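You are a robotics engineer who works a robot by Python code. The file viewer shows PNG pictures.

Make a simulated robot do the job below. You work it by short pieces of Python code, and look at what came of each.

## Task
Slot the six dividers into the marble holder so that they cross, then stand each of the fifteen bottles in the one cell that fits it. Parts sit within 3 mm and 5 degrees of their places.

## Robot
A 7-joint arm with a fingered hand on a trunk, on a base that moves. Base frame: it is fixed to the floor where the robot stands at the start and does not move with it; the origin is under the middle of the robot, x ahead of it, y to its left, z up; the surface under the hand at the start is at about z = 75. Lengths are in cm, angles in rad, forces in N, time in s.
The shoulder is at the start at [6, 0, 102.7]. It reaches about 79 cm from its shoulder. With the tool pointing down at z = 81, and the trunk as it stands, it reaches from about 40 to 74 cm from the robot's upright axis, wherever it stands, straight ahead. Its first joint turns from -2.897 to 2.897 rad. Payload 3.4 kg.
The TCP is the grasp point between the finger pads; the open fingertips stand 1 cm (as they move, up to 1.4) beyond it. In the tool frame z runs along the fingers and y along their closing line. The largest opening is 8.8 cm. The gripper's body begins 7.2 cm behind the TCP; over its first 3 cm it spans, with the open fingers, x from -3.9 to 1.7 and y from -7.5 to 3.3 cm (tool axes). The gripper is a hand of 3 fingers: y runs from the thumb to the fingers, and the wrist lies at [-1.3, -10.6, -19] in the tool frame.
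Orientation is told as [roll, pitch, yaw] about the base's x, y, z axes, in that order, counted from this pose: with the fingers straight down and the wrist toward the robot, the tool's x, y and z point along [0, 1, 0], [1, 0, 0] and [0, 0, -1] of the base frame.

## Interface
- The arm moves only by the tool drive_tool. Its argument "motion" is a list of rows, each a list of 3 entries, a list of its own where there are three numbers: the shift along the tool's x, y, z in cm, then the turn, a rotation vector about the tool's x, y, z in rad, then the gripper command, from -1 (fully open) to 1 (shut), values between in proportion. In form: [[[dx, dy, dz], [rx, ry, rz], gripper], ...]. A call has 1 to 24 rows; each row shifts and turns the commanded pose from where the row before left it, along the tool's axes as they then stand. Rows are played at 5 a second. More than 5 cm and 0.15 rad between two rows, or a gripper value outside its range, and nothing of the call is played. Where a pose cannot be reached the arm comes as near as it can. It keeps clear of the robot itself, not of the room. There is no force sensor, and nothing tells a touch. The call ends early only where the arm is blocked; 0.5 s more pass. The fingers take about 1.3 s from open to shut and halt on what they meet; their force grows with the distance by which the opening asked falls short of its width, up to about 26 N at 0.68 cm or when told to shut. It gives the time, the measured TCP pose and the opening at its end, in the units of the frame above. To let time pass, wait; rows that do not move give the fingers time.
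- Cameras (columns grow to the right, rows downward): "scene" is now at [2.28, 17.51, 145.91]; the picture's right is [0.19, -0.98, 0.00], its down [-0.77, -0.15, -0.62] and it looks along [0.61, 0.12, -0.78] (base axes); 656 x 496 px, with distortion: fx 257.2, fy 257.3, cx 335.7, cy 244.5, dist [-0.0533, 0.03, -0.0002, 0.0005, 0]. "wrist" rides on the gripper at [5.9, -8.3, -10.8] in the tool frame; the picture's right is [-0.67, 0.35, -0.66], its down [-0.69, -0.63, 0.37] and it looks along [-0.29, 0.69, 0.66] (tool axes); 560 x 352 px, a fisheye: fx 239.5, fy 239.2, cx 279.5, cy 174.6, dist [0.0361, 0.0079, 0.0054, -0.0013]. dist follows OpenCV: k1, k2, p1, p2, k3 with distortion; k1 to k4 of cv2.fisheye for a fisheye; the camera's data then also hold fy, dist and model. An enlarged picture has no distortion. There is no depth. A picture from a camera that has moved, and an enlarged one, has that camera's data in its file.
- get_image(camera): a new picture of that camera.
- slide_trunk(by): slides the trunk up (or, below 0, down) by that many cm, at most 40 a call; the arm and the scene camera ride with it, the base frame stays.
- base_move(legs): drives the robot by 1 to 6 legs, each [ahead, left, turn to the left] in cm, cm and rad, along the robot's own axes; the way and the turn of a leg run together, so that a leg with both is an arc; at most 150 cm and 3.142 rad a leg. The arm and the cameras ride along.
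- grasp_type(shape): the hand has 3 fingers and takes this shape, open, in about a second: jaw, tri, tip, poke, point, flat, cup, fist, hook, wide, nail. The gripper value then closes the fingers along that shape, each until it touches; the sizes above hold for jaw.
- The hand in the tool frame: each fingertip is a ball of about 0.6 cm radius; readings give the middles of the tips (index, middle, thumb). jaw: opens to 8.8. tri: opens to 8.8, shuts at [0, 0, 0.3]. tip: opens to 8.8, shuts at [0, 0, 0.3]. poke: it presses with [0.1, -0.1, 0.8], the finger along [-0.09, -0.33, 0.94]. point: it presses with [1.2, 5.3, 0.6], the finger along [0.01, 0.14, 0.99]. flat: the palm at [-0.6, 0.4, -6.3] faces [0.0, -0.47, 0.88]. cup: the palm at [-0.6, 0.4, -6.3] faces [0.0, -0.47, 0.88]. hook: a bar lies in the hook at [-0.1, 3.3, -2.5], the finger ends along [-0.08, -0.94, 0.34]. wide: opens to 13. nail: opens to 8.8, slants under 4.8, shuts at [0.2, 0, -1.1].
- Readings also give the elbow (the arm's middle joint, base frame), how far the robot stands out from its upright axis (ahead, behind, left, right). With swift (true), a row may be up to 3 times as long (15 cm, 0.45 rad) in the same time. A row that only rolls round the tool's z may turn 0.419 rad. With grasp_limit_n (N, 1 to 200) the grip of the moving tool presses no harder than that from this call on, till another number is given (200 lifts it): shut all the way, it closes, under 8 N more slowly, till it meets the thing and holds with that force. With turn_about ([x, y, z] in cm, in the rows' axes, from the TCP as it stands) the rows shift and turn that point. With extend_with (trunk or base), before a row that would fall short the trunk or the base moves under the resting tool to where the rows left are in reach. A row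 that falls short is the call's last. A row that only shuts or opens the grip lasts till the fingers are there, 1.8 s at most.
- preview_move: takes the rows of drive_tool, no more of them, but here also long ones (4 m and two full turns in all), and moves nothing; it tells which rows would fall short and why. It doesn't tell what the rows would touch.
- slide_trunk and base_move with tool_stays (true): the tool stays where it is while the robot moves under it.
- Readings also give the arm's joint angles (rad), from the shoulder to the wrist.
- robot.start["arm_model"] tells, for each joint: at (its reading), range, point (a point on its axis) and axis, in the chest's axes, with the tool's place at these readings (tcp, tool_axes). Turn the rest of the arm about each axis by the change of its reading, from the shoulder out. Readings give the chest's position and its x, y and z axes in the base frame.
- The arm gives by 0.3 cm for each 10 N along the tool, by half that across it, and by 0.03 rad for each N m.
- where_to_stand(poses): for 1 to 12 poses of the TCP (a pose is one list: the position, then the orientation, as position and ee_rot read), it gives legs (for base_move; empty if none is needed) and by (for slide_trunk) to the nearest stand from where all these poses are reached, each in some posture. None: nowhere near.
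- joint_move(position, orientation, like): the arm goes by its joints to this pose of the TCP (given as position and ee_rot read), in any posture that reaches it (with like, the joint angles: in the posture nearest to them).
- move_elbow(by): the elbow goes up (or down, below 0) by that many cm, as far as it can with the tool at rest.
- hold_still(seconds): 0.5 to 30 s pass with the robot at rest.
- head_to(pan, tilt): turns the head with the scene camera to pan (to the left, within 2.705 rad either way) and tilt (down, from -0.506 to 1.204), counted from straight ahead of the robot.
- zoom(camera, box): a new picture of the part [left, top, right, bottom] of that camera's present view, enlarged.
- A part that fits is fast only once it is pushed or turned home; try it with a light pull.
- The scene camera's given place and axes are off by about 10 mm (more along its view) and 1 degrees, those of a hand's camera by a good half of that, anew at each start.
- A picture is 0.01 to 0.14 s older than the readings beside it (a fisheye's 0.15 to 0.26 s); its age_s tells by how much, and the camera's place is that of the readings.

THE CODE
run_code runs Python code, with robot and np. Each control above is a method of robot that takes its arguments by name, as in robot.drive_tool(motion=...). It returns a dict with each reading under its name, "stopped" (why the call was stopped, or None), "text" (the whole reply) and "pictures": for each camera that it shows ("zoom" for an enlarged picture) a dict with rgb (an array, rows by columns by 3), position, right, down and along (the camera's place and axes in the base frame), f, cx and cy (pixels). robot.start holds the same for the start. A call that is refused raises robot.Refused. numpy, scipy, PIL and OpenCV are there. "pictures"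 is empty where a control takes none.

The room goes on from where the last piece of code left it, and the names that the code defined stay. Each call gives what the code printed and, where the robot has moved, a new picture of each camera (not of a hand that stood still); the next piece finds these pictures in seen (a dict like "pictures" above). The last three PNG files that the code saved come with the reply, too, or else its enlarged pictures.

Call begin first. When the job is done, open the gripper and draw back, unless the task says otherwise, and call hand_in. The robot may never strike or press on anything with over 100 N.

Request:
begin()

```text
The code runs in /workdir/runs/start0.
time_s: 0.0
position: [46.43, 4.21, 98.28]
ee_rot: [-0.001, 0.0, 0.0]
grip_width: 8.74
shape: jaw
fingertips: [[0.49, 4.92, 0.21], [-0.92, 5.03, 0.32], [-0.05, -5.06, 0.03]]
joint angles: [0.009, -0.096, 0.098, 2.157, -0.106, 0.438, 0.173]
elbow: [6.88, 0.23, 128.86]
trunk travel left (down, up): [-50.0, 9.0]
robot x, y, heading: [0.05, 0.03, 0.001]
stands out: [52.7, 24.5, 24.9, 23.7]
chest position: [-0.12, 0.01, 102.64]
chest axes: [[1.0, 0.0, 0.0005], [0.0, 1.0, -0.0006], [-0.0005, 0.0006, 1.0]]
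head pan, tilt: [0.192, 0.899]
at 0 s; pictures: scene, wrist
```

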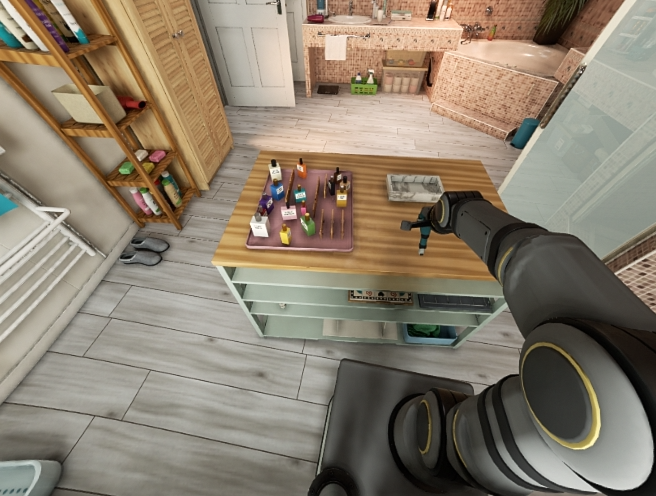

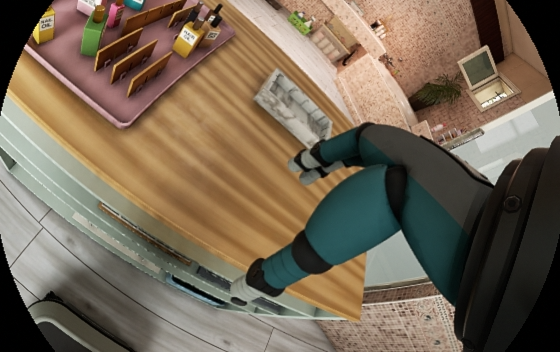

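```python
import time, json
print({k:v for k,v in robot.start.items() if k not in ('pictures','text')})
for k,p in robot.start['pictures'].items():
    print(k,{a:b for a,b in p.items() if a!='rgb'})
z1=robot.zoom(camera='scene',box=[235,150,365,260])
z2=robot.zoom(camera='scene',box=[375,160,455,220])
print(z1['text'])
print({a:b for a,b in z1['pictures']['zoom'].items() if a!='rgb'}, z1['pictures']['zoom']['rgb'].shape)
```

```text
{'stopped': None, 'time_s': 0.0, 'position': [46.43, 4.21, 98.28], 'ee_rot': [-0.001, 0.0, 0.0], 'grip_width': 8.74, 'shape': 'jaw', 'fingertips': [[0.49, 4.92, 0.21], [-0.92, 5.03, 0.32], [-0.05, -5.06, 0.03]], 'joint angles': [0.009, -0.096, 0.098, 2.157, -0.106, 0.438, 0.173], 'elbow': [6.88, 0.23, 128.86], 'trunk travel left (down, up)': [-50.0, 9.0], 'robot x, y, heading': [0.05, 0.03, 0.001], 'stands out': [52.7, 24.5, 24.9, 23.7], 'chest position': [-0.12, 0.01, 102.64], 'chest axes': [[1.0, 0.0, 0.0005], [0.0, 1.0, -0.0006], [-0.0005, 0.0006, 1.0]], 'head pan, tilt': [0.192, 0.899], 'arm_model': {'at': [0.00908, -0.09634, 0.09721, 2.15793, -0.10681, 0.43808, 0.17261], 'range': [[-2.86234, 2.86234], [-1.46608, 2.05949], [-2.56563, 2.56563], [0.03491, 2.56563], [-2.86234, 2.86234], [-2.00713, 2.00713], [-3.00197, 3.00197]], 'point': [[6.04, -0.05, -15.32], [6.05, -0.06, 0.03], [5.3, -0.06, 7.81], [6.96, 0.25, 26.28], [17.3, 1.14, 24.6], [35.85, 2.69, 14.63], [40.06, 2.69, 9.04]], 'axis': [[-0.0005, 0.0006, -1.0], [0.0091, 1.0, 0.0006], [-0.0956, 0.0003, 0.9954], [-0.0876, 0.9961, -0.0087], [0.8785, 0.0731, -0.4721], [-0.1371, 0.9852, -0.1026], [0.6014, 0.0005, -0.7989]], 'slides': [False, False, False, False, False, False, False], 'tcp': [46.43, 3.97, -4.35], 'tool_axes': [[0.0, 1.0, 0.0006], [1.0, 0.0, -0.0005], [-0.0005, 0.0006, -1.0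]]}}
scene {'position': array([  2.28,  17.51, 145.91]), 'right': array([ 1.913e-01, -9.815e-01,  7.000e-04]), 'down': array([-0.7677, -0.1501, -0.623 ]), 'along': array([ 0.6116,  0.1187, -0.7822]), 'f': 257.2, 'cx': 335.7, 'cy': 244.5, 'fy': 257.3, 'dist': array([-0.0533,  0.03  , -0.0002,  0.0005,  0.    ]), 'model': 'radial', 'age_s': 0.027}
wrist {'position': array([ 37.99,   9.94, 109.03]), 'right': array([ 0.3495, -0.6687,  0.6562]), 'down': array([-0.629 , -0.6866, -0.3646]), 'along': array([ 0.6943, -0.2853, -0.6606]), 'f': 239.5, 'cx': 279.5, 'cy': 174.6, 'fy': 239.2, 'dist': array([ 0.0361,  0.0079,  0.0054, -0.0013]), 'model': 'fisheye', 'age_s': 0.234}
4.51 times; it has an f, cx and cy of its own
{'position': array([  2.28,  17.51, 145.91]), 'right': array([ 1.913e-01, -9.815e-01,  7.000e-04]), 'down': array([-0.7677, -0.1501, -0.623 ]), 'along': array([ 0.6116,  0.1187, -0.7822]), 'f': 1159.3, 'cx': 491.4, 'cy': 431.3, 'age_s': 0.027} (502, 656, 3)
at 0 s; pictures: 002_zoom.png, 003_zoom.png
```

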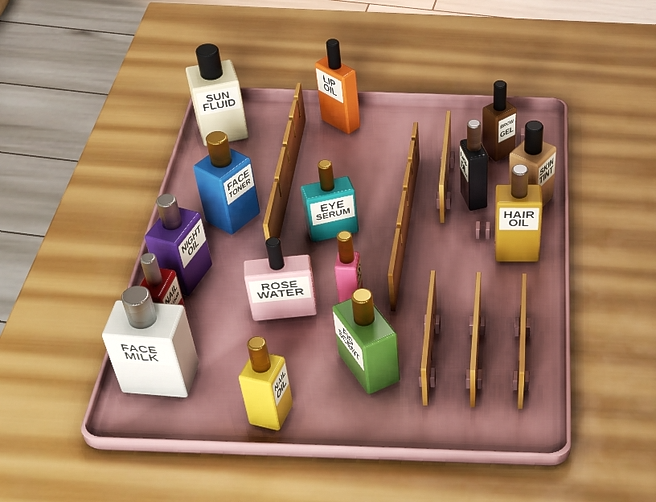

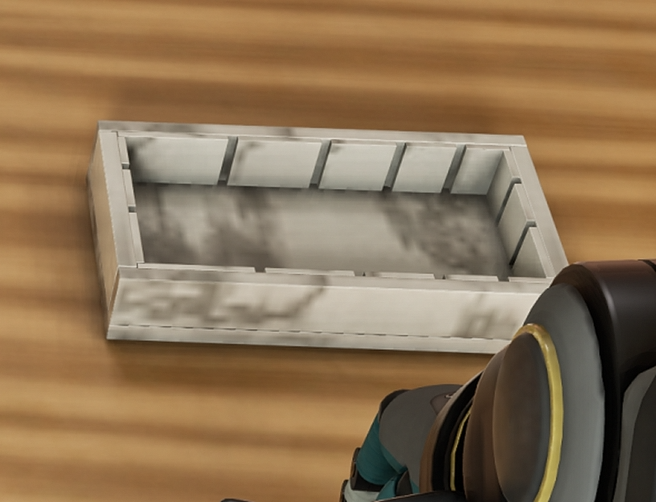

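```python
lib = r'''
import numpy as np, cv2, time, pickle, os
from scipy.spatial.transform import Rotation as Rot
from scipy.optimize import least_squares
from PIL import Image, ImageDraw
np.set_printoptions(precision=3, suppress=True, linewidth=160)
R0=np.array([[0,1,0],[1,0,0],[0,0,-1.]]).T
def rpy2R(r): return Rot.from_euler('xyz',r).as_matrix()@R0
def R2rpy(R): return Rot.from_matrix(R@R0.T).as_euler('xyz')
def rv(v): return Rot.from_rotvec(v).as_matrix()
def lg(R): return Rot.from_matrix(R).as_rotvec()
def camR(p):
    M=np.array([p['right'],p['down'],p['along']],float).T
    U,S,Vt=np.linalg.svd(M); return U@Vt
def pix2n(p,uv):
    uv=np.array(uv,float).reshape(-1,1,2)
    K=np.array([[p['f'],0,p['cx']],[0,p.get('fy',p['f']),p['cy']],[0,0,1]])
    m=p.get('model')
    if m=='fisheye': n=cv2.fisheye.undistortPoints(uv,K,np.array(p['dist'],float))
    elif m=='radial': n=cv2.undistortPoints(uv,K,np.array(p['dist'],float))
    else: n=cv2.undistortPoints(uv,K,None)
    n=n.reshape(-1,2); return np.c_[n,np.ones(len(n))]
def n2pix(p,X):
    X=np.array(X,float).reshape(-1,3)
    fy=p.get('fy',p['f']); m=p.get('model')
    if m=='fisheye':
        r=np.hypot(X[:,0],X[:,1])+1e-12; th=np.arctan2(r,X[:,2]); k=p['dist']
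        td=th*(1+k[0]*th**2+k[1]*th**4+k[2]*th**6+k[3]*th**8)
        x=X[:,0]/r*td; y=X[:,1]/r*td
    else:
        x=X[:,0]/X[:,2]; y=X[:,1]/X[:,2]
        if m=='radial':
            k1,k2,p1,p2,k3=p['dist']; r2=x*x+y*y; s=1+k1*r2+k2*r2**2+k3*r2**3
            x,y=x*s+2*p1*x*y+p2*(r2+2*x*x), y*s+p1*(r2+2*y*y)+2*p2*x*y
    return np.c_[p['f']*x+p['cx'],fy*y+p['cy']]
def rays(p,uv):
    d=pix2n(p,uv)@camR(p).T; return d/np.linalg.norm(d,axis=1,keepdims=True)
def onz(p,uv,z):
    d=rays(p,uv); o=np.array(p['position']); return o+d*((z-o[2])/d[:,2])[:,None]
def proj(p,X):
    return n2pix(p,(np.array(X,float).reshape(-1,3)-p['position'])@camR(p))
def tri(obs):
    A=np.zeros((3,3)); b=np.zeros(3)
    for p,uv in obs:
        d=rays(p,uv)[0]; M=np.eye(3)-np.outer(d,d); A+=M; b+=M@p['position']
    X=np.linalg.solve(A,b)
    return X,[float(np.linalg.norm(np.cross(X-p['position'],rays(p,uv)[0]))) for p,uv in obs]
def save(img,name): Image.fromarray(np.ascontiguousarray(img)).save(name)
'''
open('lib.py','w').write(lib); exec(lib)
S=robot.start['pictures']['scene']
Z1=z1['pictures']['zoom']; Z2=z2['pictures']['zoom']
print('table',onz(S,[[212,264],[260,151],[481,160],[497,279]],75))
print('tray',onz(Z1,[[82,440],[570,455],[568,100],[200,88]],76))
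print('holder bottom',onz(Z2,[[106,338],[490,353]],75))
print('holder top',onz(Z2,[[99,121],[525,136],[119,278]],79))
print('div',onz(Z1,[[425,405],[473,406],[520,407],[441,222],[392,308],[268,240]],76))
print('base',onz(S,[[341,360],[473,383]],25))
r=robot.where_to_stand(poses=[[70,-12,82,0,0,0],[70,10,82,0,0,0],[48,45,82,0,0,0],[78,48,82,0,0,0]]); print(r['text'])
```

```text
table [[ 41.525  67.461  75.   ]
 [109.428  77.178  75.   ]
 [123.142 -31.315  75.   ]
 [ 53.724 -25.65   75.   ]]
tray [[50.087 58.735 76.   ]
 [55.829 21.825 76.   ]
 [99.904 28.701 76.   ]
 [94.749 65.43  76.   ]]
holder bottom [[84.497 11.637 75.   ]
 [87.093 -7.466 75.   ]]
holder top [[96.952 13.467 79.   ]
 [99.966 -8.661 79.   ]
 [84.386 11.631 79.   ]]
div [[58.532 33.737 76.   ]
 [59.155 30.019 76.   ]
 [59.762 26.382 76.   ]
 [79.717 37.179 76.   ]
 [68.365 38.872 76.   ]
 [74.439 51.725 76.   ]]
base [[ 32.657  20.951  25.   ]
 [ 33.866 -36.113  25.   ]]
legs: [[15.0, 22.5, 0.0]]
by: 0.0
at 0 s; pictures: scene, wrist
```

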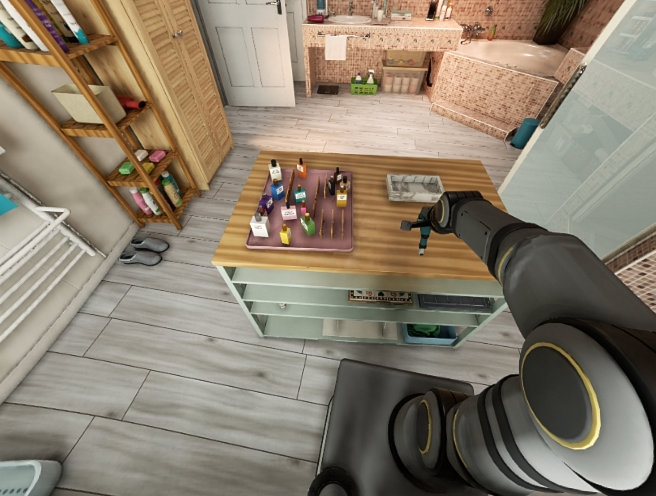

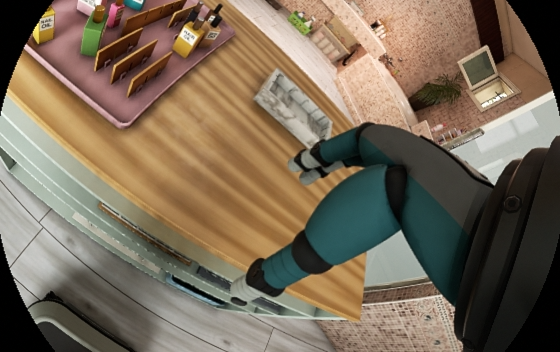

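```python
print('table feet',onz(S,[[265,336],[455,346]],0))
ims=[]
HP={}
for name,(pan,tilt) in dict(right=(-0.8,0.8),left=(1.0,0.9),down=(0.0,1.2)).items():
    r=robot.head_to(pan=pan,tilt=tilt)
    p=r['pictures'].get('scene') or robot.get_image(camera='scene')['pictures']['scene']
    HP[name]=p; save(p['rgb'],f'h_{name}.png'); print(name,p['position'],p['along'])
print(r['text'])
```

```text
table feet [[ 43.26   66.437   0.   ]
 [ 58.006 -39.606   0.   ]]
right [  0.29   9.34 146.79] [ 0.487 -0.501 -0.716]
left [ -1.48  23.02 145.89] [ 0.336  0.522 -0.784]
down [  0.08  15.89 143.69] [ 0.364  0.    -0.932]
time_s: 5.5
position: [46.4, 4.17, 98.26]
ee_rot: [-0.003, -0.002, 0.0]
grip_width: 8.74
shape: jaw
fingertips: [[0.49, 4.92, 0.21], [-0.92, 5.03, 0.32], [-0.05, -5.06, 0.03]]
joint angles: [0.009, -0.098, 0.096, 2.159, -0.106, 0.436, 0.171]
elbow: [6.88, 0.23, 128.86]
trunk travel left (down, up): [-50.0, 9.0]
robot x, y, heading: [0.05, 0.03, 0.001]
stands out: [52.7, 24.5, 23.7, 23.7]
chest position: [-0.12, 0.01, 102.64]
chest axes: [[1.0, 0.0, 0.0005], [0.0, 1.0, -0.0006], [-0.0005, 0.0006, 1.0]]
head pan, tilt: [0.002, 1.199]
at 6 s; pictures: scene, wrist, h_right.png, h_left.png, h_down.png
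```

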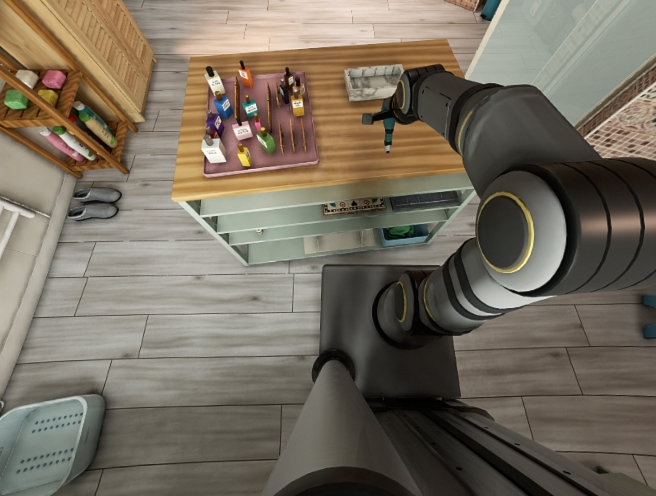

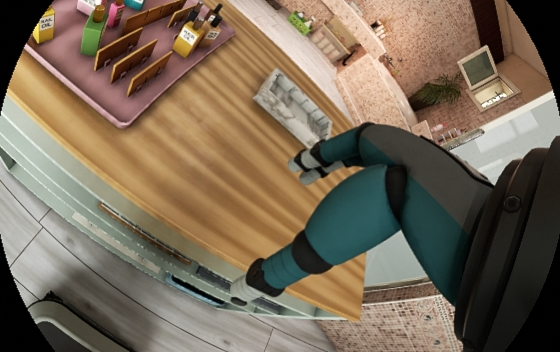

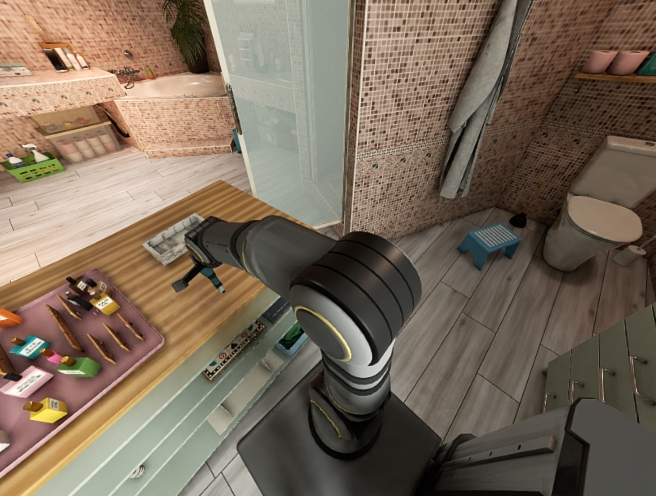

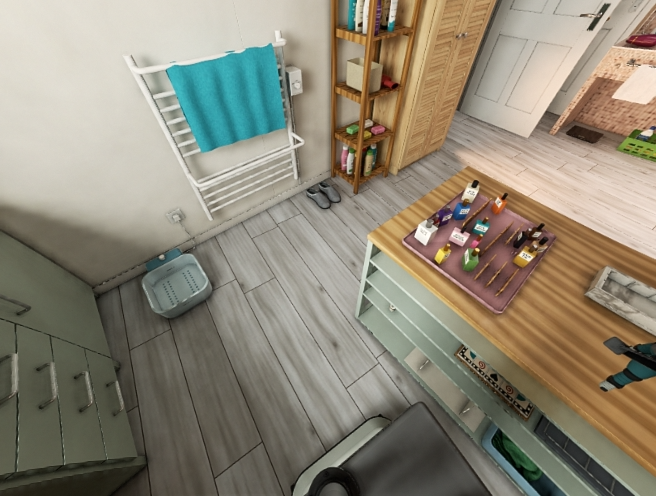

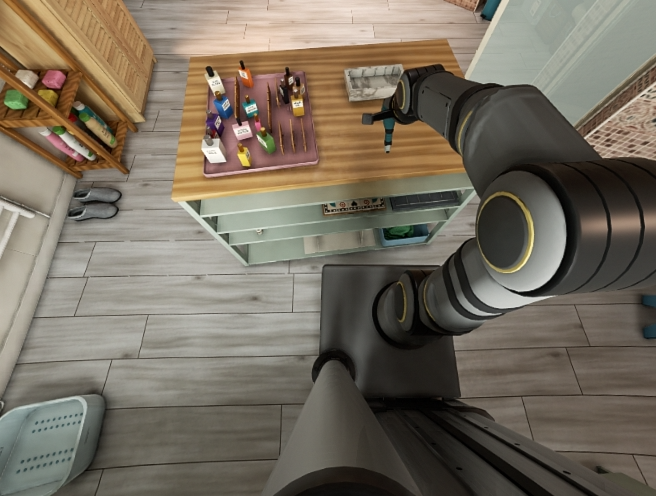

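```python
D=HP['down']; L=HP['left']; Rr=HP['right']
print(onz(D,[[172,198],[400,176],[190,57],[447,39]],75))
print(onz(L,[[367,235],[656,430],[466,166]],75))
print(onz(Rr,[[0,490],[265,288],[220,180]],75))
print('feet',onz(D,[[245,266],[428,243]],0))
X,e=tri([(D,[172,198]),(L,[367,235]),(S,[212,264])]);print(X,e)
print('plate',onz(D,[[323,265],[440,265]],69),onz(L,[[420,402]],69),onz(Rr,[[238,445]],69))
print('base',onz(L,[[378,416],[292,490]],25),onz(L,[[378,416],[292,490]],30))
```

```text
[[ 42.471  67.445  75.   ]
 [ 50.617  -4.773  75.   ]
 [110.089  76.457  75.   ]
 [122.008 -31.847  75.   ]]
[[ 40.859  67.835  75.   ]
 [ 60.298 -12.252  75.   ]
 [106.426  76.837  75.   ]]
[[ 49.462  53.903  75.   ]
 [ 51.902  -9.642  75.   ]
 [125.574 -32.419  75.   ]]
feet [[ 42.56   68.914   0.   ]
 [ 57.247 -39.912   0.   ]]
[43.672 69.998 71.509] [0.8389707270073957, 0.6610270175439275, 0.18856033308883452]
plate [[ 22.569  19.729  69.   ]
 [ 22.591 -15.892  69.   ]] [[21.694 18.436 69.   ]] [[22.738 20.387 69.   ]]
base [[ 17.516  21.376  25.   ]
 [-20.986  20.566  25.   ]] [[ 16.731  21.444  30.   ]
 [-20.179  20.668  30.   ]]
at 6 s; pictures: none, as the robot has not moved
```

```python
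lib2 = r'''
ST={}
def upd(r):
    if 'position' in r:
        ST['p']=np.array(r['position'],float); ST['R']=rpy2R(r['ee_rot']); ST['r']=r
    return r
def brief(r):
    print('t',r.get('time_s'),'pos',r.get('position'),'rot',r.get('ee_rot'),'w',r.get('grip_width'),'stopped',r.get('stopped'),'base',r.get('robot x, y, heading'))
'''
open('lib.py','a').write(lib2); exec(lib2)
r=upd(robot.base_move(legs=[[0,23,0],[11.5,0,0.125]])); print(r['text'])
r=upd(robot.head_to(pan=0.0,tilt=1.1))
```

```text
time_s: 8.3
position: [56.95, 33.69, 98.19]
ee_rot: [-0.001, -0.001, 0.123]
grip_width: 8.75
shape: jaw
fingertips: [[0.49, 4.92, 0.21], [-0.92, 5.03, 0.32], [-0.05, -5.06, 0.03]]
joint angles: [0.009, -0.096, 0.098, 2.159, -0.108, 0.436, 0.173]
elbow: [18.44, 24.9, 128.57]
trunk travel left (down, up): [-50.0, 9.0]
robot x, y, heading: [11.58, 24.01, 0.124]
stands out: [52.7, 27.2, 27.6, 27.6]
chest position: [11.32, 23.97, 102.65]
chest axes: [[0.9923, 0.1236, 0.0003], [-0.1236, 0.9923, -0.0006], [-0.0004, 0.0005, 1.0]]
head pan, tilt: [0.002, 1.199]
at 9 s; pictures: scene, wrist
```

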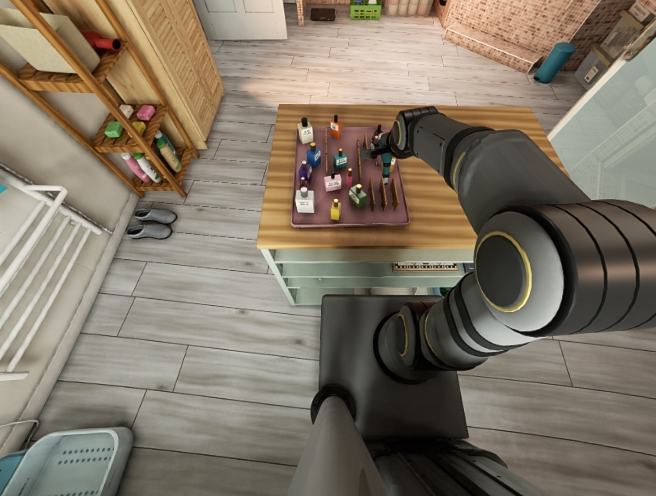

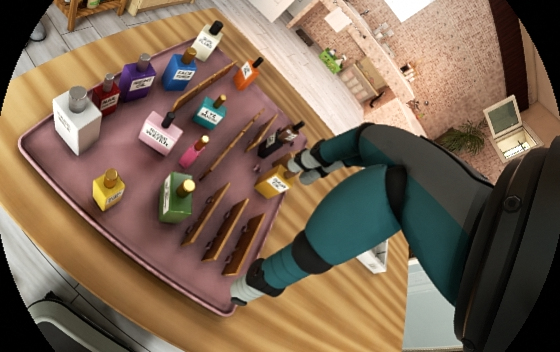

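```python
t=time.time()
a=robot.zoom(camera='wrist',box=[170,160,310,290]); print(a['text'],time.time()-t)
b=robot.zoom(camera='wrist',box=[150,40,320,190]); print(b['text'])
c=robot.zoom(camera='wrist',box=[30,30,230,230]); print(c['text'])
for q in (a,b,c):
    p=q['pictures']['zoom']; print({k:v for k,v in p.items() if k!='rgb'},p['rgb'].shape)
print(os.cpu_count(), cv2.__version__)
```

```text
3.52 times; it has an f, cx and cy of its own 1.1997334957122803
2.75 times; it has an f, cx and cy of its own
0.94 times; it has an f, cx and cy of its own
{'position': array([ 47.92,  38.53, 109.02]), 'right': array([ 0.428, -0.621,  0.657]), 'down': array([-0.54 , -0.759, -0.365]), 'along': array([ 0.725, -0.199, -0.659]), 'f': 843.7, 'cx': 444.0, 'cy': 73.0, 'age_s': 0.248} (560, 560, 3)
{'position': array([ 47.92,  38.53, 109.02]), 'right': array([ 0.428, -0.621,  0.657]), 'down': array([-0.54 , -0.759, -0.365]), 'along': array([ 0.725, -0.199, -0.659]), 'f': 659.5, 'cx': 435.6, 'cy': 483.4, 'age_s': 0.248} (560, 560, 3)
{'position': array([ 47.92,  38.53, 109.02]), 'right': array([ 0.428, -0.621,  0.657]), 'down': array([-0.54 , -0.759, -0.365]), 'along': array([ 0.725, -0.199, -0.659]), 'f': 224.5, 'cx': 481.2, 'cy': 481.2, 'age_s': 0.248} (560, 560, 3)
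2 4.12.0
at 9 s; pictures: 016_zoom.png, 017_zoom.png, 018_zoom.png
```

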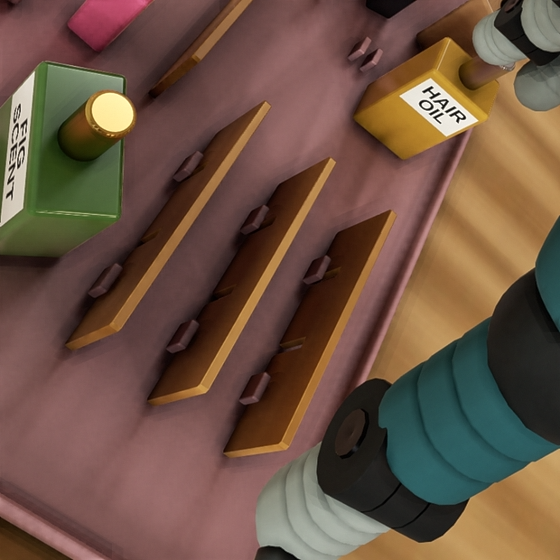

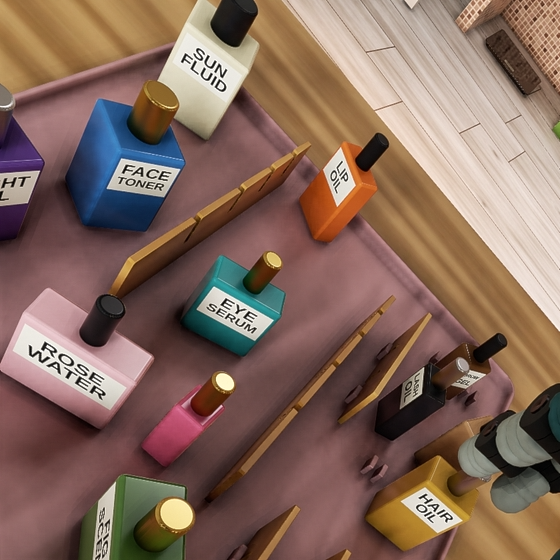

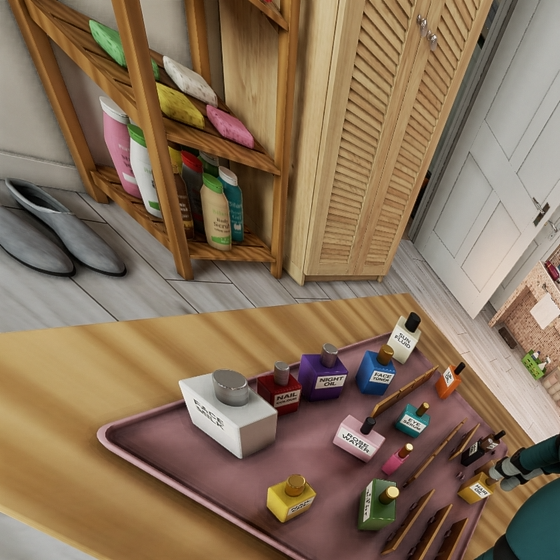

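```python
lib3 = r'''
from scipy.spatial.transform import Slerp
ST.setdefault('g',-1.0)
def mkrows(p0,Ra,p1,Rb,g,step=4.0,ang=0.12,g0=None):
    n=max(1,int(np.ceil(np.linalg.norm(p1-p0)/step-1e-9)),int(np.ceil(np.linalg.norm(lg(Ra.T@Rb))/ang-1e-9)))
    w=lg(Ra.T@Rb)/n; d=(p1-p0)/n; rows=[]; R=Ra.copy()
    for i in range(n):
        rows.append([[float(x) for x in R.T@d],[float(x) for x in w],float(g)]); R=R@rv(w)
    return rows
def go(p=None,R=None,g=None,step=4.0,ang=0.12,check=True,quiet=True,**kw):
    p0,Ra=ST['p'],ST['R']
    p=p0 if p is None else np.array(p,float)
    if R is None: R=Ra
    R=np.array(R,float)
    if R.shape==(3,): R=rpy2R(R)
    if g is not None: ST['g']=g
    rows=mkrows(p0,Ra,p,R,ST['g'],step,ang)
    for i in range(0,len(rows),24):
        r=upd(robot.drive_tool(motion=rows[i:i+24],**kw))
        if r.get('stopped'):
            print('STOPPED',r['text']); raise RuntimeError('stopped')
    ST['ep']=ST['p']-p; ST['er']=lg(ST['R']@R.T)
    if not quiet: print('pos',ST['p'],'err',ST['ep'],'rot err',ST['er'],'w',r['grip_width'])
    return r
def pv(p,R,p0=None,Ra=None):
    R=np.array(R,float)
    if R.shape==(3,): R=rpy2R(R)
    rows=mkrows(ST['p'],ST['R'],np.array(p,float),R,ST['g'],1e3,1e3)
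    return robot.preview_move(motion=rows)
DB={}
def snap(name,boxes=(),cam='wrist'):
    r=robot.get_image(camera=cam); p=r['pictures'][cam]
    v=dict(full=p,zooms=[],tcp=ST['p'].copy(),R=ST['R'].copy(),cam=cam,read={k:x for k,x in ST['r'].items() if k not in('pictures','text')})
    for b in boxes:
        v['zooms'].append(robot.zoom(camera=cam,box=[float(x) for x in b])['pictures']['zoom'])
    DB[name]=v
    os.makedirs('db',exist_ok=True); pickle.dump(v,open(f'db/{name}.pkl','wb'))
    return v
'''
open('lib.py','a').write(lib3); exec(lib3)
r=upd(robot.hold_still(seconds=0.5)); brief(r)
TB=[[140,20,280,160],[280,20,420,160],[140,160,280,300],[40,90,160,210]]
v=snap('c0',TB)
p=v['full']; print('X',ST['R'].T@(p['position']-ST['p']),'\n',ST['R'].T@camR(p))
print(pv([60,48,100],[0,0,0.125])['text'])
r=go([60,48,100],[0,0,0.125],quiet=False); print(r['text'])
v=snap('c1',TB)
p=v['full']; print('X',ST['R'].T@(p['position']-ST['p']),'\n',ST['R'].T@camR(p))
```

```text
t 9.9 pos [56.92, 33.68, 98.2] rot [-0.001, -0.002, 0.123] w 8.75 stopped None base [11.56, 24.01, 0.124]
X [  5.907  -8.315 -10.843] 
 [[-0.669 -0.686 -0.285]
 [ 0.35  -0.63   0.694]
 [-0.656  0.364  0.661]]
every row is in reach
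fingertips at the last pose, as now bent (base frame): [[64.9, 49.1, 99.9], [65.1, 47.7, 99.8], [55.1, 47.3, 100.0]]
pos [ 60.03  48.06 100.08] err [0.03 0.06 0.08] rot err [-0.001 -0.001 -0.002] w 8.75
time_s: 12.0
position: [60.03, 48.06, 100.08]
ee_rot: [-0.001, -0.001, 0.123]
grip_width: 8.75
shape: jaw
fingertips: [[0.49, 4.92, 0.21], [-0.92, 5.03, 0.32], [-0.05, -5.06, 0.03]]
joint angles: [-0.185, 0.202, 0.29, 1.766, -0.55, 0.654, 0.803]
elbow: [25.0, 27.8, 127.32]
joints allow a turn about the tool's z of: [1.745, -2.269]
trunk travel left (down, up): [-50.0, 9.0]
robot x, y, heading: [11.57, 24.01, 0.124]
stands out: [57.6, 27.2, 27.6, 27.6]
chest position: [11.31, 23.99, 102.65]
chest axes: [[0.9924, 0.1234, 0.0003], [-0.1234, 0.9924, -0.0008], [-0.0004, 0.0007, 1.0]]
head pan, tilt: [0.002, 1.098]
X [  5.753  -8.144 -10.674] 
 [[-0.669 -0.687 -0.284]
 [ 0.349 -0.628  0.695]
 [-0.656  0.366  0.66 ]]
at 12 s; pictures: scene, wrist, 029_zoom.png, 030_zoom.png, 031_zoom.png
```

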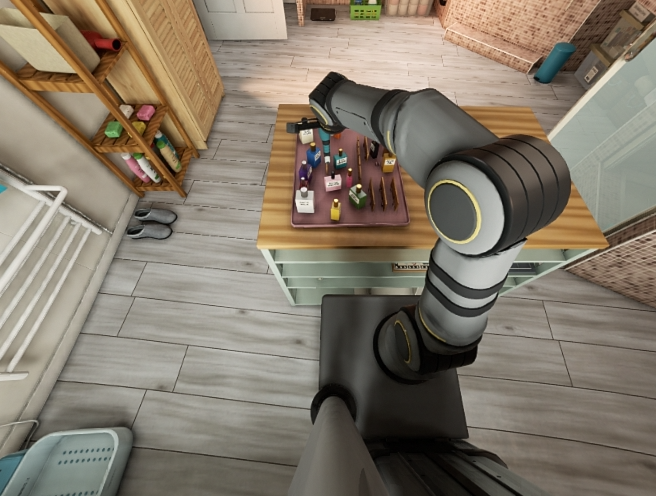

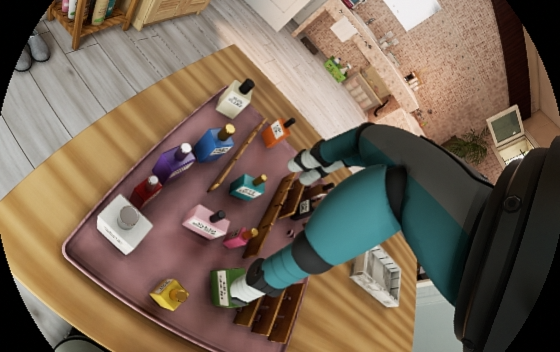

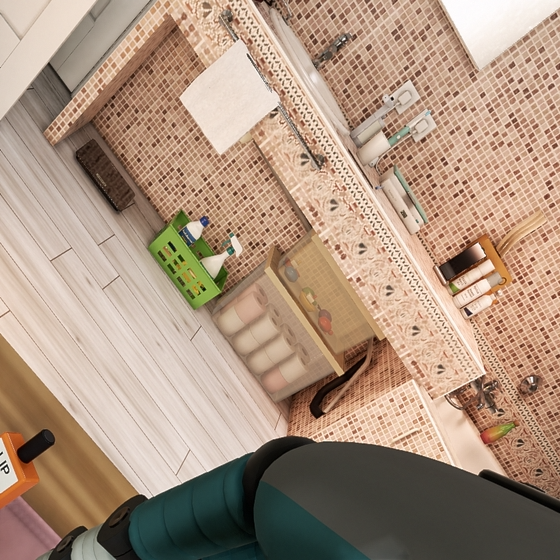

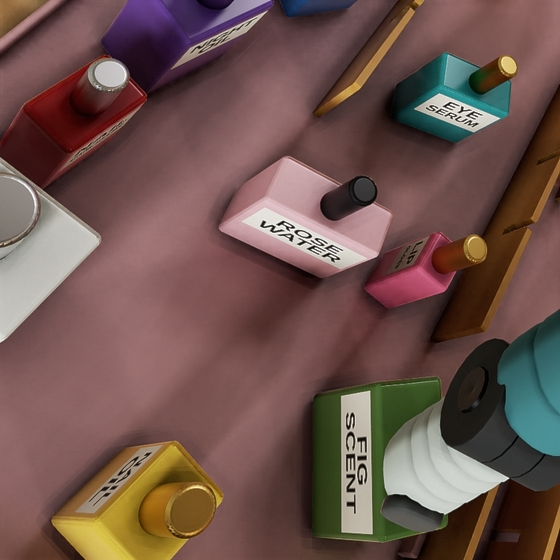

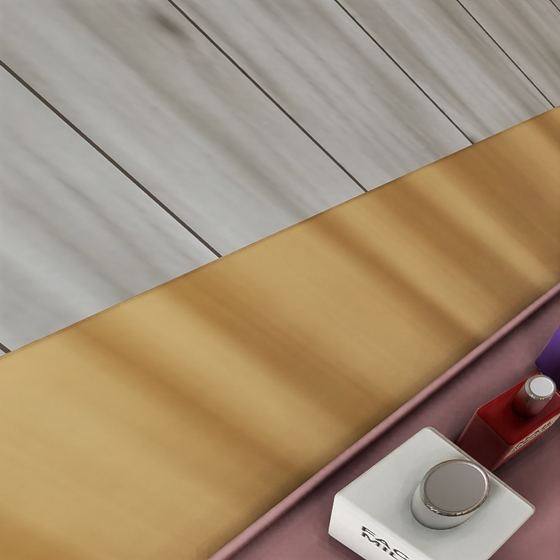

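```python
def dummy(): save(np.zeros((8,8,3),np.uint8),'dummy.png')
TB=[[60,60,180,180],[60,170,180,290],[170,20,290,140],[170,120,290,240],[170,220,290,340],[280,10,400,130]]
poses={'c2':([62,38,98],[0,0.25,0.125]),'c3':([58,30,97],[0.25,0.1,0.4]),'c4':([62,26,97],[0,0,0.8]),'c5':([62,24,98],[0.0,0,1.3]),
       'c6':([68,30,96],[0,-0.2,0.5]),'c7':([72,40,96],[-0.1,0,0.3]),'c8':([66,46,96],[-0.25,0,-0.1]),'c9':([58,48,96],[0,0.1,-0.4]),'c10':([52,40,96],[0,0,0.1])}
for k,(p,o) in poses.items():
    t=pv(p,o)['text']
    if not t.startswith('every row'):
        print(k,t); continue
    r=go(p,o); robot.hold_still(seconds=0.5); 
    v=snap(k,TB); q=v['full']
    print(k,ST['ep'],ST['er'],'X',ST['R'].T@(q['position']-ST['p']),r['joint angles'])
save(np.vstack([np.hstack([DB[k]['full']['rgb'] for k in ks]) for ks in (['c3','c5'],['c7','c9'])]),'m.png')
```

```text
c2 [ 0.1  -0.1  -0.26] [0.002 0.005 0.006] X [  6.056  -8.327 -10.822] [0.086, 0.298, 0.284, 1.646, -0.192, 0.829, 0.267]
c3 [-0.13  0.08  0.28] [ 0.    -0.005 -0.002] X [  5.869  -8.173 -10.725] [0.552, 0.108, 0.344, 1.972, 0.606, 0.749, -0.784]
c4 [0.08 0.03 0.1 ] [-0.006  0.007 -0.002] X [  5.745  -8.439 -10.629] [0.623, 0.265, 0.356, 1.789, 0.602, 0.812, -1.328]
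c5 [ 0.1  -0.11 -0.12] [ 0.005 -0.005 -0.001] X [  5.976  -8.173 -10.943] [0.682, 0.463, 0.391, 1.501, 0.515, 1.208, -1.695]
c6 [-0.26  0.17  0.04] [ 0.003  0.001 -0.   ] X [  5.949  -8.331 -10.65 ] [0.562, 0.318, 0.426, 1.855, 0.88, 0.389, -1.306]
c7 [ 0.17 -0.16 -0.12] [-0.006 -0.005  0.004] X [  5.821  -8.231 -10.798] [-0.302, 0.538, -0.206, 1.426, 0.065, 0.536, -0.101]
c8 [0.09 0.04 0.01] [ 0.     0.004 -0.003] X [  5.951  -8.452 -10.928] [-0.901, 0.611, -0.618, 1.419, -0.297, 0.824, 0.749]
c9 [-0.22  0.12  0.18] [0.002 0.004 0.004] X [  6.075  -8.213 -10.886] [-1.121, 0.393, -0.695, 1.693, -0.276, 0.864, 1.175]
c10 [ 0.1  -0.07 -0.13] [-0.004 -0.003 -0.003] X [  5.943  -8.317 -10.889] [-1.173, -0.204, -0.75, 2.292, -0.836, 0.534, 1.051]
at 31 s; pictures: scene, wrist, m.png
```

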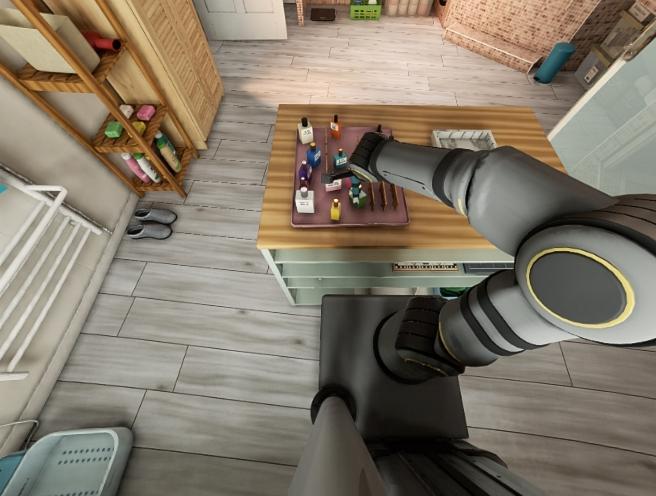

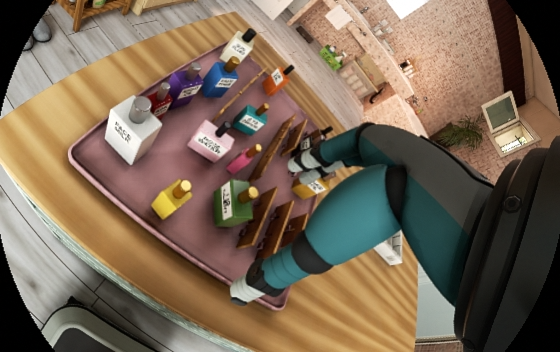

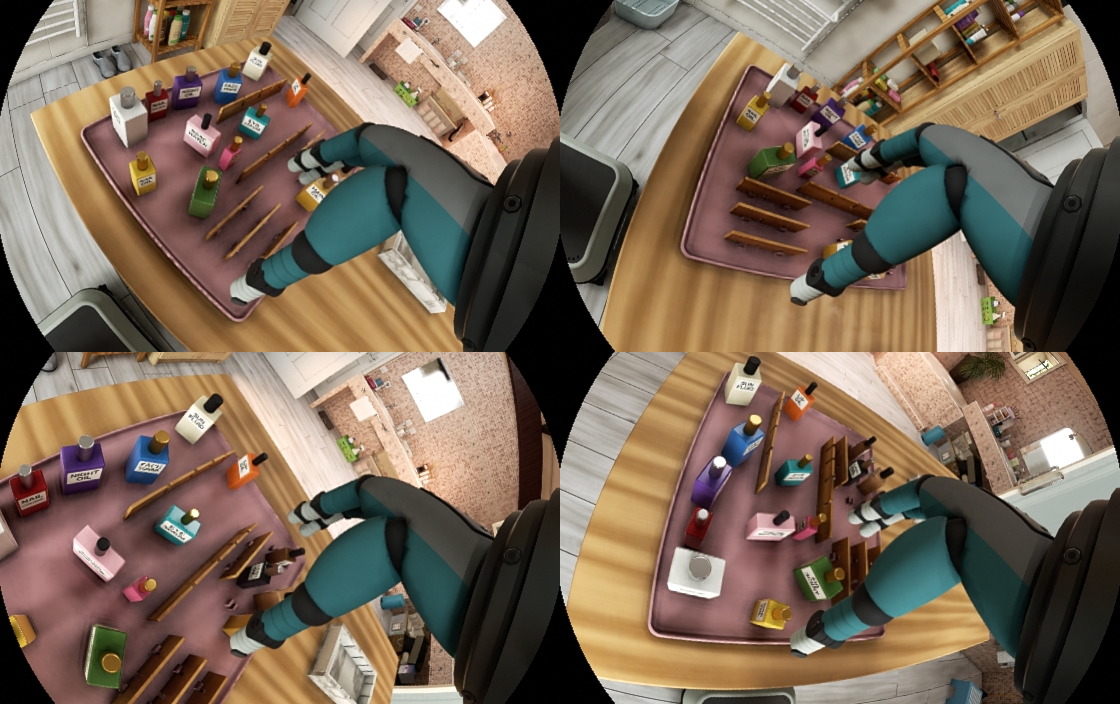

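```python
lib4 = r'''
from scipy.sparse import lil_matrix
sift=cv2.SIFT_create(nfeatures=1500,contrastThreshold=0.02)
HANDPOLY=np.array([[222,285],[245,255],[295,225],[315,190],[295,190],[282,160],[320,132],[365,115],[420,135],[480,160],[560,130],[560,352],[445,352],[440,300],[400,240],[330,275],[270,305],[230,315]],np.float32)
def feats(v):
    if 'F' in v: return v['F']
    N=[];Dd=[];Sg=[]
    for z in v['zooms']:
        g=cv2.cvtColor(z['rgb'],cv2.COLOR_RGB2GRAY)
        kp,de=sift.detectAndCompute(g,None)
        if de is None: continue
        uv=np.array([k.pt for k in kp]); n=pix2n(z,uv); n/=np.linalg.norm(n,axis=1,keepdims=True)
        ok=np.ones(len(n),bool)
        if v['cam']=='wrist':
            fp=n2pix(v['full'],n)
            ok=np.array([cv2.pointPolygonTest(HANDPOLY,(float(a),float(b)),False)<0 for a,b in fp])
        de=np.sqrt(de/(de.sum(1,keepdims=True)+1e-9))
        N.append(n[ok]);Dd.append(de[ok]);Sg.append(np.array([k.size for k in kp])[ok]/z['f']*n[ok,2]**1.5)
    N=np.vstack(N);Dd=np.vstack(Dd).astype(np.float32);Sg=np.concatenate(Sg)
    # drop duplicates from overlapping tiles
    from scipy.spatial import cKDTree
    keep=np.ones(len(N),bool)
    for i,j in cKDTree(N).query_pairs(0.0015):
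        if keep[i] and keep[j] and Dd[i]@Dd[j]>0.85: keep[max(i,j)]=False
    v['F']=(N[keep],Dd[keep],Sg[keep]); return v['F']
def vpose(v):
    if 'pose' in v: return v['pose']
    return np.array(v['full']['position'],float),camR(v['full'])
def match(a,b,tol=0.025,ratio=0.8):
    Na,Da,_=feats(a);Nb,Db,_=feats(b); pa,Ra=vpose(a); pb,Rb=vpose(b)
    da=Na@Ra.T; db=Nb@Rb.T; t=pb-pa; t/=np.linalg.norm(t)
    na=np.cross(t,da); na/=np.linalg.norm(na,axis=1,keepdims=True)
    E=np.abs(na@db.T); Sm=Da@Db.T; Sm[E>tol]=-1
    Sm[(da@t)[:,None]+0.01<(db@t)[None,:]]=-1
    j=Sm.argmax(1); s1=Sm[np.arange(len(j)),j]; back=Sm.argmax(0)
    S2=Sm.copy(); S2[np.arange(len(j)),j]=-1; s2=S2.max(1)
    d1=np.sqrt(np.maximum(2-2*s1,0)); d2=np.sqrt(np.maximum(2-2*s2,1e-9))
    ok=(d1<ratio*d2)&(d1<0.5)&(back[j]==np.arange(len(j)))
    return np.c_[np.nonzero(ok)[0],j[ok]]
'''
open('lib.py','a').write(lib4); exec(lib4)
names=[f'c{i}' for i in range(11)]
t=time.time()
for k in names: print(k,len(feats(DB[k])[0]),end='; ')
M={}
for i,a in enumerate(names):
    for b in names[i+1:]:
        M[a,b]=match(DB[a],DB[b])
print(time.time()-t)
print({k:len(m) for k,m in M.items()})
```

```text
c0 2432; c1 2081; c2 2637; c3 3340; c4 3270; c5 2554; c6 3956; c7 2920; c8 2772; c9 2621; c10 3051; 30.85457468032837
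{('c0', 'c1'): 609, ('c0', 'c2'): 387, ('c0', 'c3'): 395, ('c0', 'c4'): 216, ('c0', 'c5'): 89, ('c0', 'c6'): 370, ('c0', 'c7'): 494, ('c0', 'c8'): 329, ('c0', 'c9'): 131, ('c0', 'c10'): 707, ('c1', 'c2'): 164, ('c1', 'c3'): 164, ('c1', 'c4'): 57, ('c1', 'c5'): 35, ('c1', 'c6'): 168, ('c1', 'c7'): 437, ('c1', 'c8'): 409, ('c1', 'c9'): 234, ('c1', 'c10'): 538, ('c2', 'c3'): 329, ('c2', 'c4'): 190, ('c2', 'c5'): 81, ('c2', 'c6'): 299, ('c2', 'c7'): 569, ('c2', 'c8'): 220, ('c2', 'c9'): 240, ('c2', 'c10'): 350, ('c3', 'c4'): 703, ('c3', 'c5'): 247, ('c3', 'c6'): 759, ('c3', 'c7'): 311, ('c3', 'c8'): 98, ('c3', 'c9'): 103, ('c3', 'c10'): 329, ('c4', 'c5'): 490, ('c4', 'c6'): 884, ('c4', 'c7'): 119, ('c4', 'c8'): 87, ('c4', 'c9'): 93, ('c4', 'c10'): 174, ('c5', 'c6'): 164, ('c5', 'c7'): 35, ('c5', 'c8'): 27, ('c5', 'c9'): 36, ('c5', 'c10'): 82, ('c6', 'c7'): 425, ('c6', 'c8'): 128, ('c6', 'c9'): 126, ('c6', 'c10'): 309, ('c7', 'c8'): 338, ('c7', 'c9'): 202, ('c7', 'c10'): 623, ('c8', 'c9'): 645, ('c8', 'c10'): 382, ('c9', 'c10'): 212}
at 31 s; pictures: none, as the robot has not moved
```

```python
lib5 = r'''
def skew(v):
    S=np.zeros(v.shape[:-1]+(3,3)); S[...,0,1]=-v[...,2];S[...,0,2]=v[...,1];S[...,1,0]=v[...,2];S[...,1,2]=-v[...,0];S[...,2,0]=-v[...,1];S[...,2,1]=v[...,0]; return S
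def tracks(names,M):
    par={}
    def f(x):
        while par.setdefault(x,x)!=x:
            par[x]=par[par[x]]; x=par[x]
        return x
    for (a,b),m in M.items():
        for i,j in m: par[f((a,int(i)))]=f((b,int(j)))
    G={}
    for x in list(par): G.setdefault(f(x),[]).append(x)
    return [g for g in G.values() if len({a for a,_ in g})==len(g)]
def tri_all(ci,pi,obs,P,Rs,npt):
    d=np.einsum('nij,nj->ni',Rs[ci],obs); Mx=np.eye(3)-d[:,:,None]*d[:,None,:]
    A=np.zeros((npt,3,3));b=np.zeros((npt,3)); np.add.at(A,pi,Mx); np.add.at(b,pi,np.einsum('nij,nj->ni',Mx,P[ci]))
    md=np.zeros((npt,3)); np.add.at(md,pi,P[ci]+300*d); md/=np.maximum(np.bincount(pi,minlength=npt),1)[:,None]
    lam=1e-6
    return np.linalg.solve(A+lam*np.eye(3),(b+lam*md)[...,None])[...,0]
def ba(ci,pi,obs,sig,P,Rs,X,P0,R0s,sp,sr,iters=15,c=2.0):
    nc=len(P); npt=len(X); P=P.copy();Rs=Rs.copy();X=X.copy()
    e1=np.cross(obs,[0,1,0.01]); e1/=np.linalg.norm(e1,axis=1,keepdims=True); B=np.stack([e1,np.cross(obs,e1)],1)
    sp=np.broadcast_to(sp,(nc,)); sr=np.broadcast_to(sr,(nc,))
    for it in range(iters):
        Y=np.einsum('nji,nj->ni',Rs[ci],X[pi]-P[ci]); L=np.linalg.norm(Y,axis=1); y=Y/L[:,None]
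        r=np.einsum('nij,nj->ni',B,y)/sig[:,None]; e=np.linalg.norm(r,axis=1); w=1/(1+(e/c)**2)
        J=B@(np.eye(3)-y[:,:,None]*y[:,None,:])/(L*sig)[:,None,None]
        Jx=J@Rs[ci].transpose(0,2,1); Jc=np.concatenate([J@skew(Y),-Jx],2)
        U=np.zeros((nc,6,6));V=np.zeros((npt,3,3));gc=np.zeros((nc,6));gx=np.zeros((npt,3));W=np.zeros((npt,nc,6,3))
        Jct=Jc.transpose(0,2,1)*w[:,None,None]; Jxt=Jx.transpose(0,2,1)*w[:,None,None]
        np.add.at(U,ci,Jct@Jc);np.add.at(V,pi,Jxt@Jx);np.add.at(gc,ci,(Jct@r[...,None])[...,0]);np.add.at(gx,pi,(Jxt@r[...,None])[...,0]); W[pi,ci]=Jct@Jx
        dist=np.linalg.norm(X-P.mean(0),axis=1)
        V+=np.eye(3)*(1/(0.1*dist)**2)[:,None,None]
        H=np.zeros((6*nc,6*nc))
        for k in range(nc):
            pw=np.r_[[1/sr[k]**2]*3,[1/sp[k]**2]*3]
            H[6*k:6*k+6,6*k:6*k+6]=U[k]+np.diag(pw); gc[k]+=pw*np.r_[lg(R0s[k].T@Rs[k]),P[k]-P0[k]]
        Vi=np.linalg.inv(V); W=W.reshape(npt,6*nc,3); WV=W@Vi
        Wf=W.transpose(1,0,2).reshape(6*nc,-1); WVf=WV.transpose(1,0,2).reshape(6*nc,-1)
        H-=WVf@Wf.T; g=gc.ravel()-WVf@gx.ravel()
        dc=-np.linalg.solve(H,g); dx=-(Vi@(gx+(Wf.T@dc).reshape(-1,3))[...,None])[...,0]
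        dc=dc.reshape(nc,6); X+=dx; P+=dc[:,3:]
        for k in range(nc): Rs[k]=Rs[k]@rv(dc[k,:3])
    return P,Rs,X,e,np.linalg.inv(H)
def runba(names,M,P0,R0s,sp,sr,Pinit=None,Rinit=None,sched=(0.008,0.003,0.0012,0.0006)):
    T=tracks(names,M); idx={k:i for i,k in enumerate(names)}
    ci=np.array([idx[a] for g in T for a,_ in g]); pi=np.array([n for n,g in enumerate(T) for _ in g]); fi=np.array([i for g in T for _,i in g])
    obs=np.array([feats(DB[a])[0][i] for g in T for a,i in g]); sz=np.array([feats(DB[a])[2][i] for g in T for a,i in g])
    P=(P0 if Pinit is None else Pinit).copy(); Rs=(R0s if Rinit is None else Rinit).copy()
    for s in sched:
        X=tri_all(ci,pi,obs,P,Rs,pi.max()+1)
        Y=np.einsum('nji,nj->ni',Rs[ci],X[pi]-P[ci]); L=np.linalg.norm(Y,axis=1); dp=(Y*obs).sum(1)/L
        bad=np.zeros(len(X),bool); bad[pi[(dp<np.cos(8*s))|(L<10)|(L>900)]]=True
        k=~bad[pi]; u,p2=np.unique(pi[k],return_inverse=True)
        sig=np.hypot(s,0.08*sz[k])
        P,Rs,X2,e,C=ba(ci[k],p2,obs[k],sig,P,Rs,X[u],P0,R0s,sp,sr,iters=5)
    return dict(P=P,R=Rs,X=X2,e=e,sig=sig,ci=ci[k],pi=p2,fi=fi[k],C=C,names=names)
'''
open('lib.py','a').write(lib5); exec(lib5)
P0=np.array([DB[k]['full']['position'] for k in names]); R0s=np.array([camR(DB[k]['full']) for k in names])
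t=time.time(); B=runba(names,M,P0,R0s,0.5,0.02); print(time.time()-t,len(B['X']),np.median(B['e']*B['sig']),np.median(B['e']))
near=(B['X'][:,2]>70)&(np.linalg.norm(B['X']-[70,40,75],axis=1)<60); print('near',near.sum(),np.bincount(B['ci'][near[B['pi']]]))
def fitHE(B,Pt,Rt,x0,wr=25.):
    def res(x):
        Rg=rv(x[6:9]); s=1+x[12]; c=B['P'].mean(0)
        Pw=(B['P']-c)@Rg.T*s+c+x[9:12]; out=[]
        for i in range(len(Pt)):
            out.append(np.r_[Pt[i]+Rt[i]@x[:3]-Pw[i], wr*lg((Rt[i]@rv(x[3:6])).T@Rg@B['R'][i])])
        return np.array(out)
    o=least_squares(lambda x:res(x).ravel(),np.r_[x0,np.zeros(7)])
    C=np.linalg.inv(o.jac.T@o.jac)*np.sum(o.fun**2)/(len(o.fun)-13)
    return o.x,res(o.x),np.sqrt(np.diag(C))
Pt=np.array([DB[k]['tcp'] for k in names]); Rt=np.array([DB[k]['R'] for k in names])
Xn=np.mean([Rt[i].T@(P0[i]-Pt[i]) for i in range(len(Pt))],0); Rn=Rot.from_matrix([Rt[i].T@R0s[i] for i in range(len(Pt))]).mean().as_matrix()
x,rs,sd=fitHE(B,Pt,Rt,np.r_[Xn,lg(Rn)]); print(Xn,x,sd,lg(Rn.T@rv(x[3:6]))*57.3); print(rs)
x2,rs,sd=fitHE(B,P0,R0s,np.zeros(6)); print(x2,sd); print(rs)
```

```text
0.8095214366912842 3443 0.00014269030333215486 0.20619895326370705
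near 1652 [385 208 497 503 603 254 588 403 428 460 338]
[  5.913  -8.283 -10.799] [  5.916  -8.393 -10.581  -0.724   0.823   2.288   0.004  -0.002  -0.002  -0.118  -0.036  -0.193   0.011] [0.083 0.089 0.152 0.002 0.002 0.003 0.001 0.002 0.003 0.082 0.078 0.152 0.003] [0.089 0.034 0.393]
[[-0.048  0.011 -0.107  0.01  -0.032 -0.011]
 [-0.028 -0.     0.213  0.02  -0.013 -0.011]
 [ 0.074 -0.07  -0.036 -0.014  0.026  0.051]
 [-0.109  0.008  0.057 -0.038 -0.04  -0.026]
 [-0.01   0.216  0.117  0.052  0.037 -0.011]
 [ 0.117 -0.102 -0.056 -0.025 -0.02   0.01 ]
 [-0.047 -0.003  0.029  0.003  0.048 -0.024]
 [-0.028  0.021 -0.009 -0.006 -0.03   0.001]
 [ 0.148 -0.027 -0.108  0.024  0.001 -0.012]
 [-0.076 -0.002  0.006  0.005  0.02   0.03 ]
 [ 0.007 -0.053 -0.105 -0.032  0.002  0.001]]
[-0.281  0.021  0.267 -0.002  0.001  0.01   0.004 -0.001 -0.007  0.025  0.099 -0.349  0.008] [0.082 0.056 0.085 0.002 0.001 0.001 0.001 0.001 0.002 0.055 0.052 0.102 0.002]
[[-0.064 -0.044 -0.059  0.017 -0.011  0.007]
 [ 0.092 -0.128  0.096 -0.016  0.002 -0.001]
 [-0.006  0.067 -0.029 -0.039 -0.032  0.02 ]
 [-0.013  0.033 -0.013  0.011  0.049  0.011]
 [-0.018 -0.005 -0.044  0.01   0.025 -0.012]
 [-0.002  0.022  0.105  0.031  0.035  0.009]
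 [-0.031  0.051 -0.084 -0.006  0.003 -0.004]
 [ 0.071 -0.005 -0.    -0.012 -0.005 -0.029]
 [-0.014  0.028 -0.013 -0.023 -0.039 -0.021]
 [ 0.037  0.057  0.067  0.019 -0.02   0.034]
 [-0.051 -0.076 -0.026  0.008 -0.007 -0.014]]
at 31 s; pictures: none, as the robot has not moved
```

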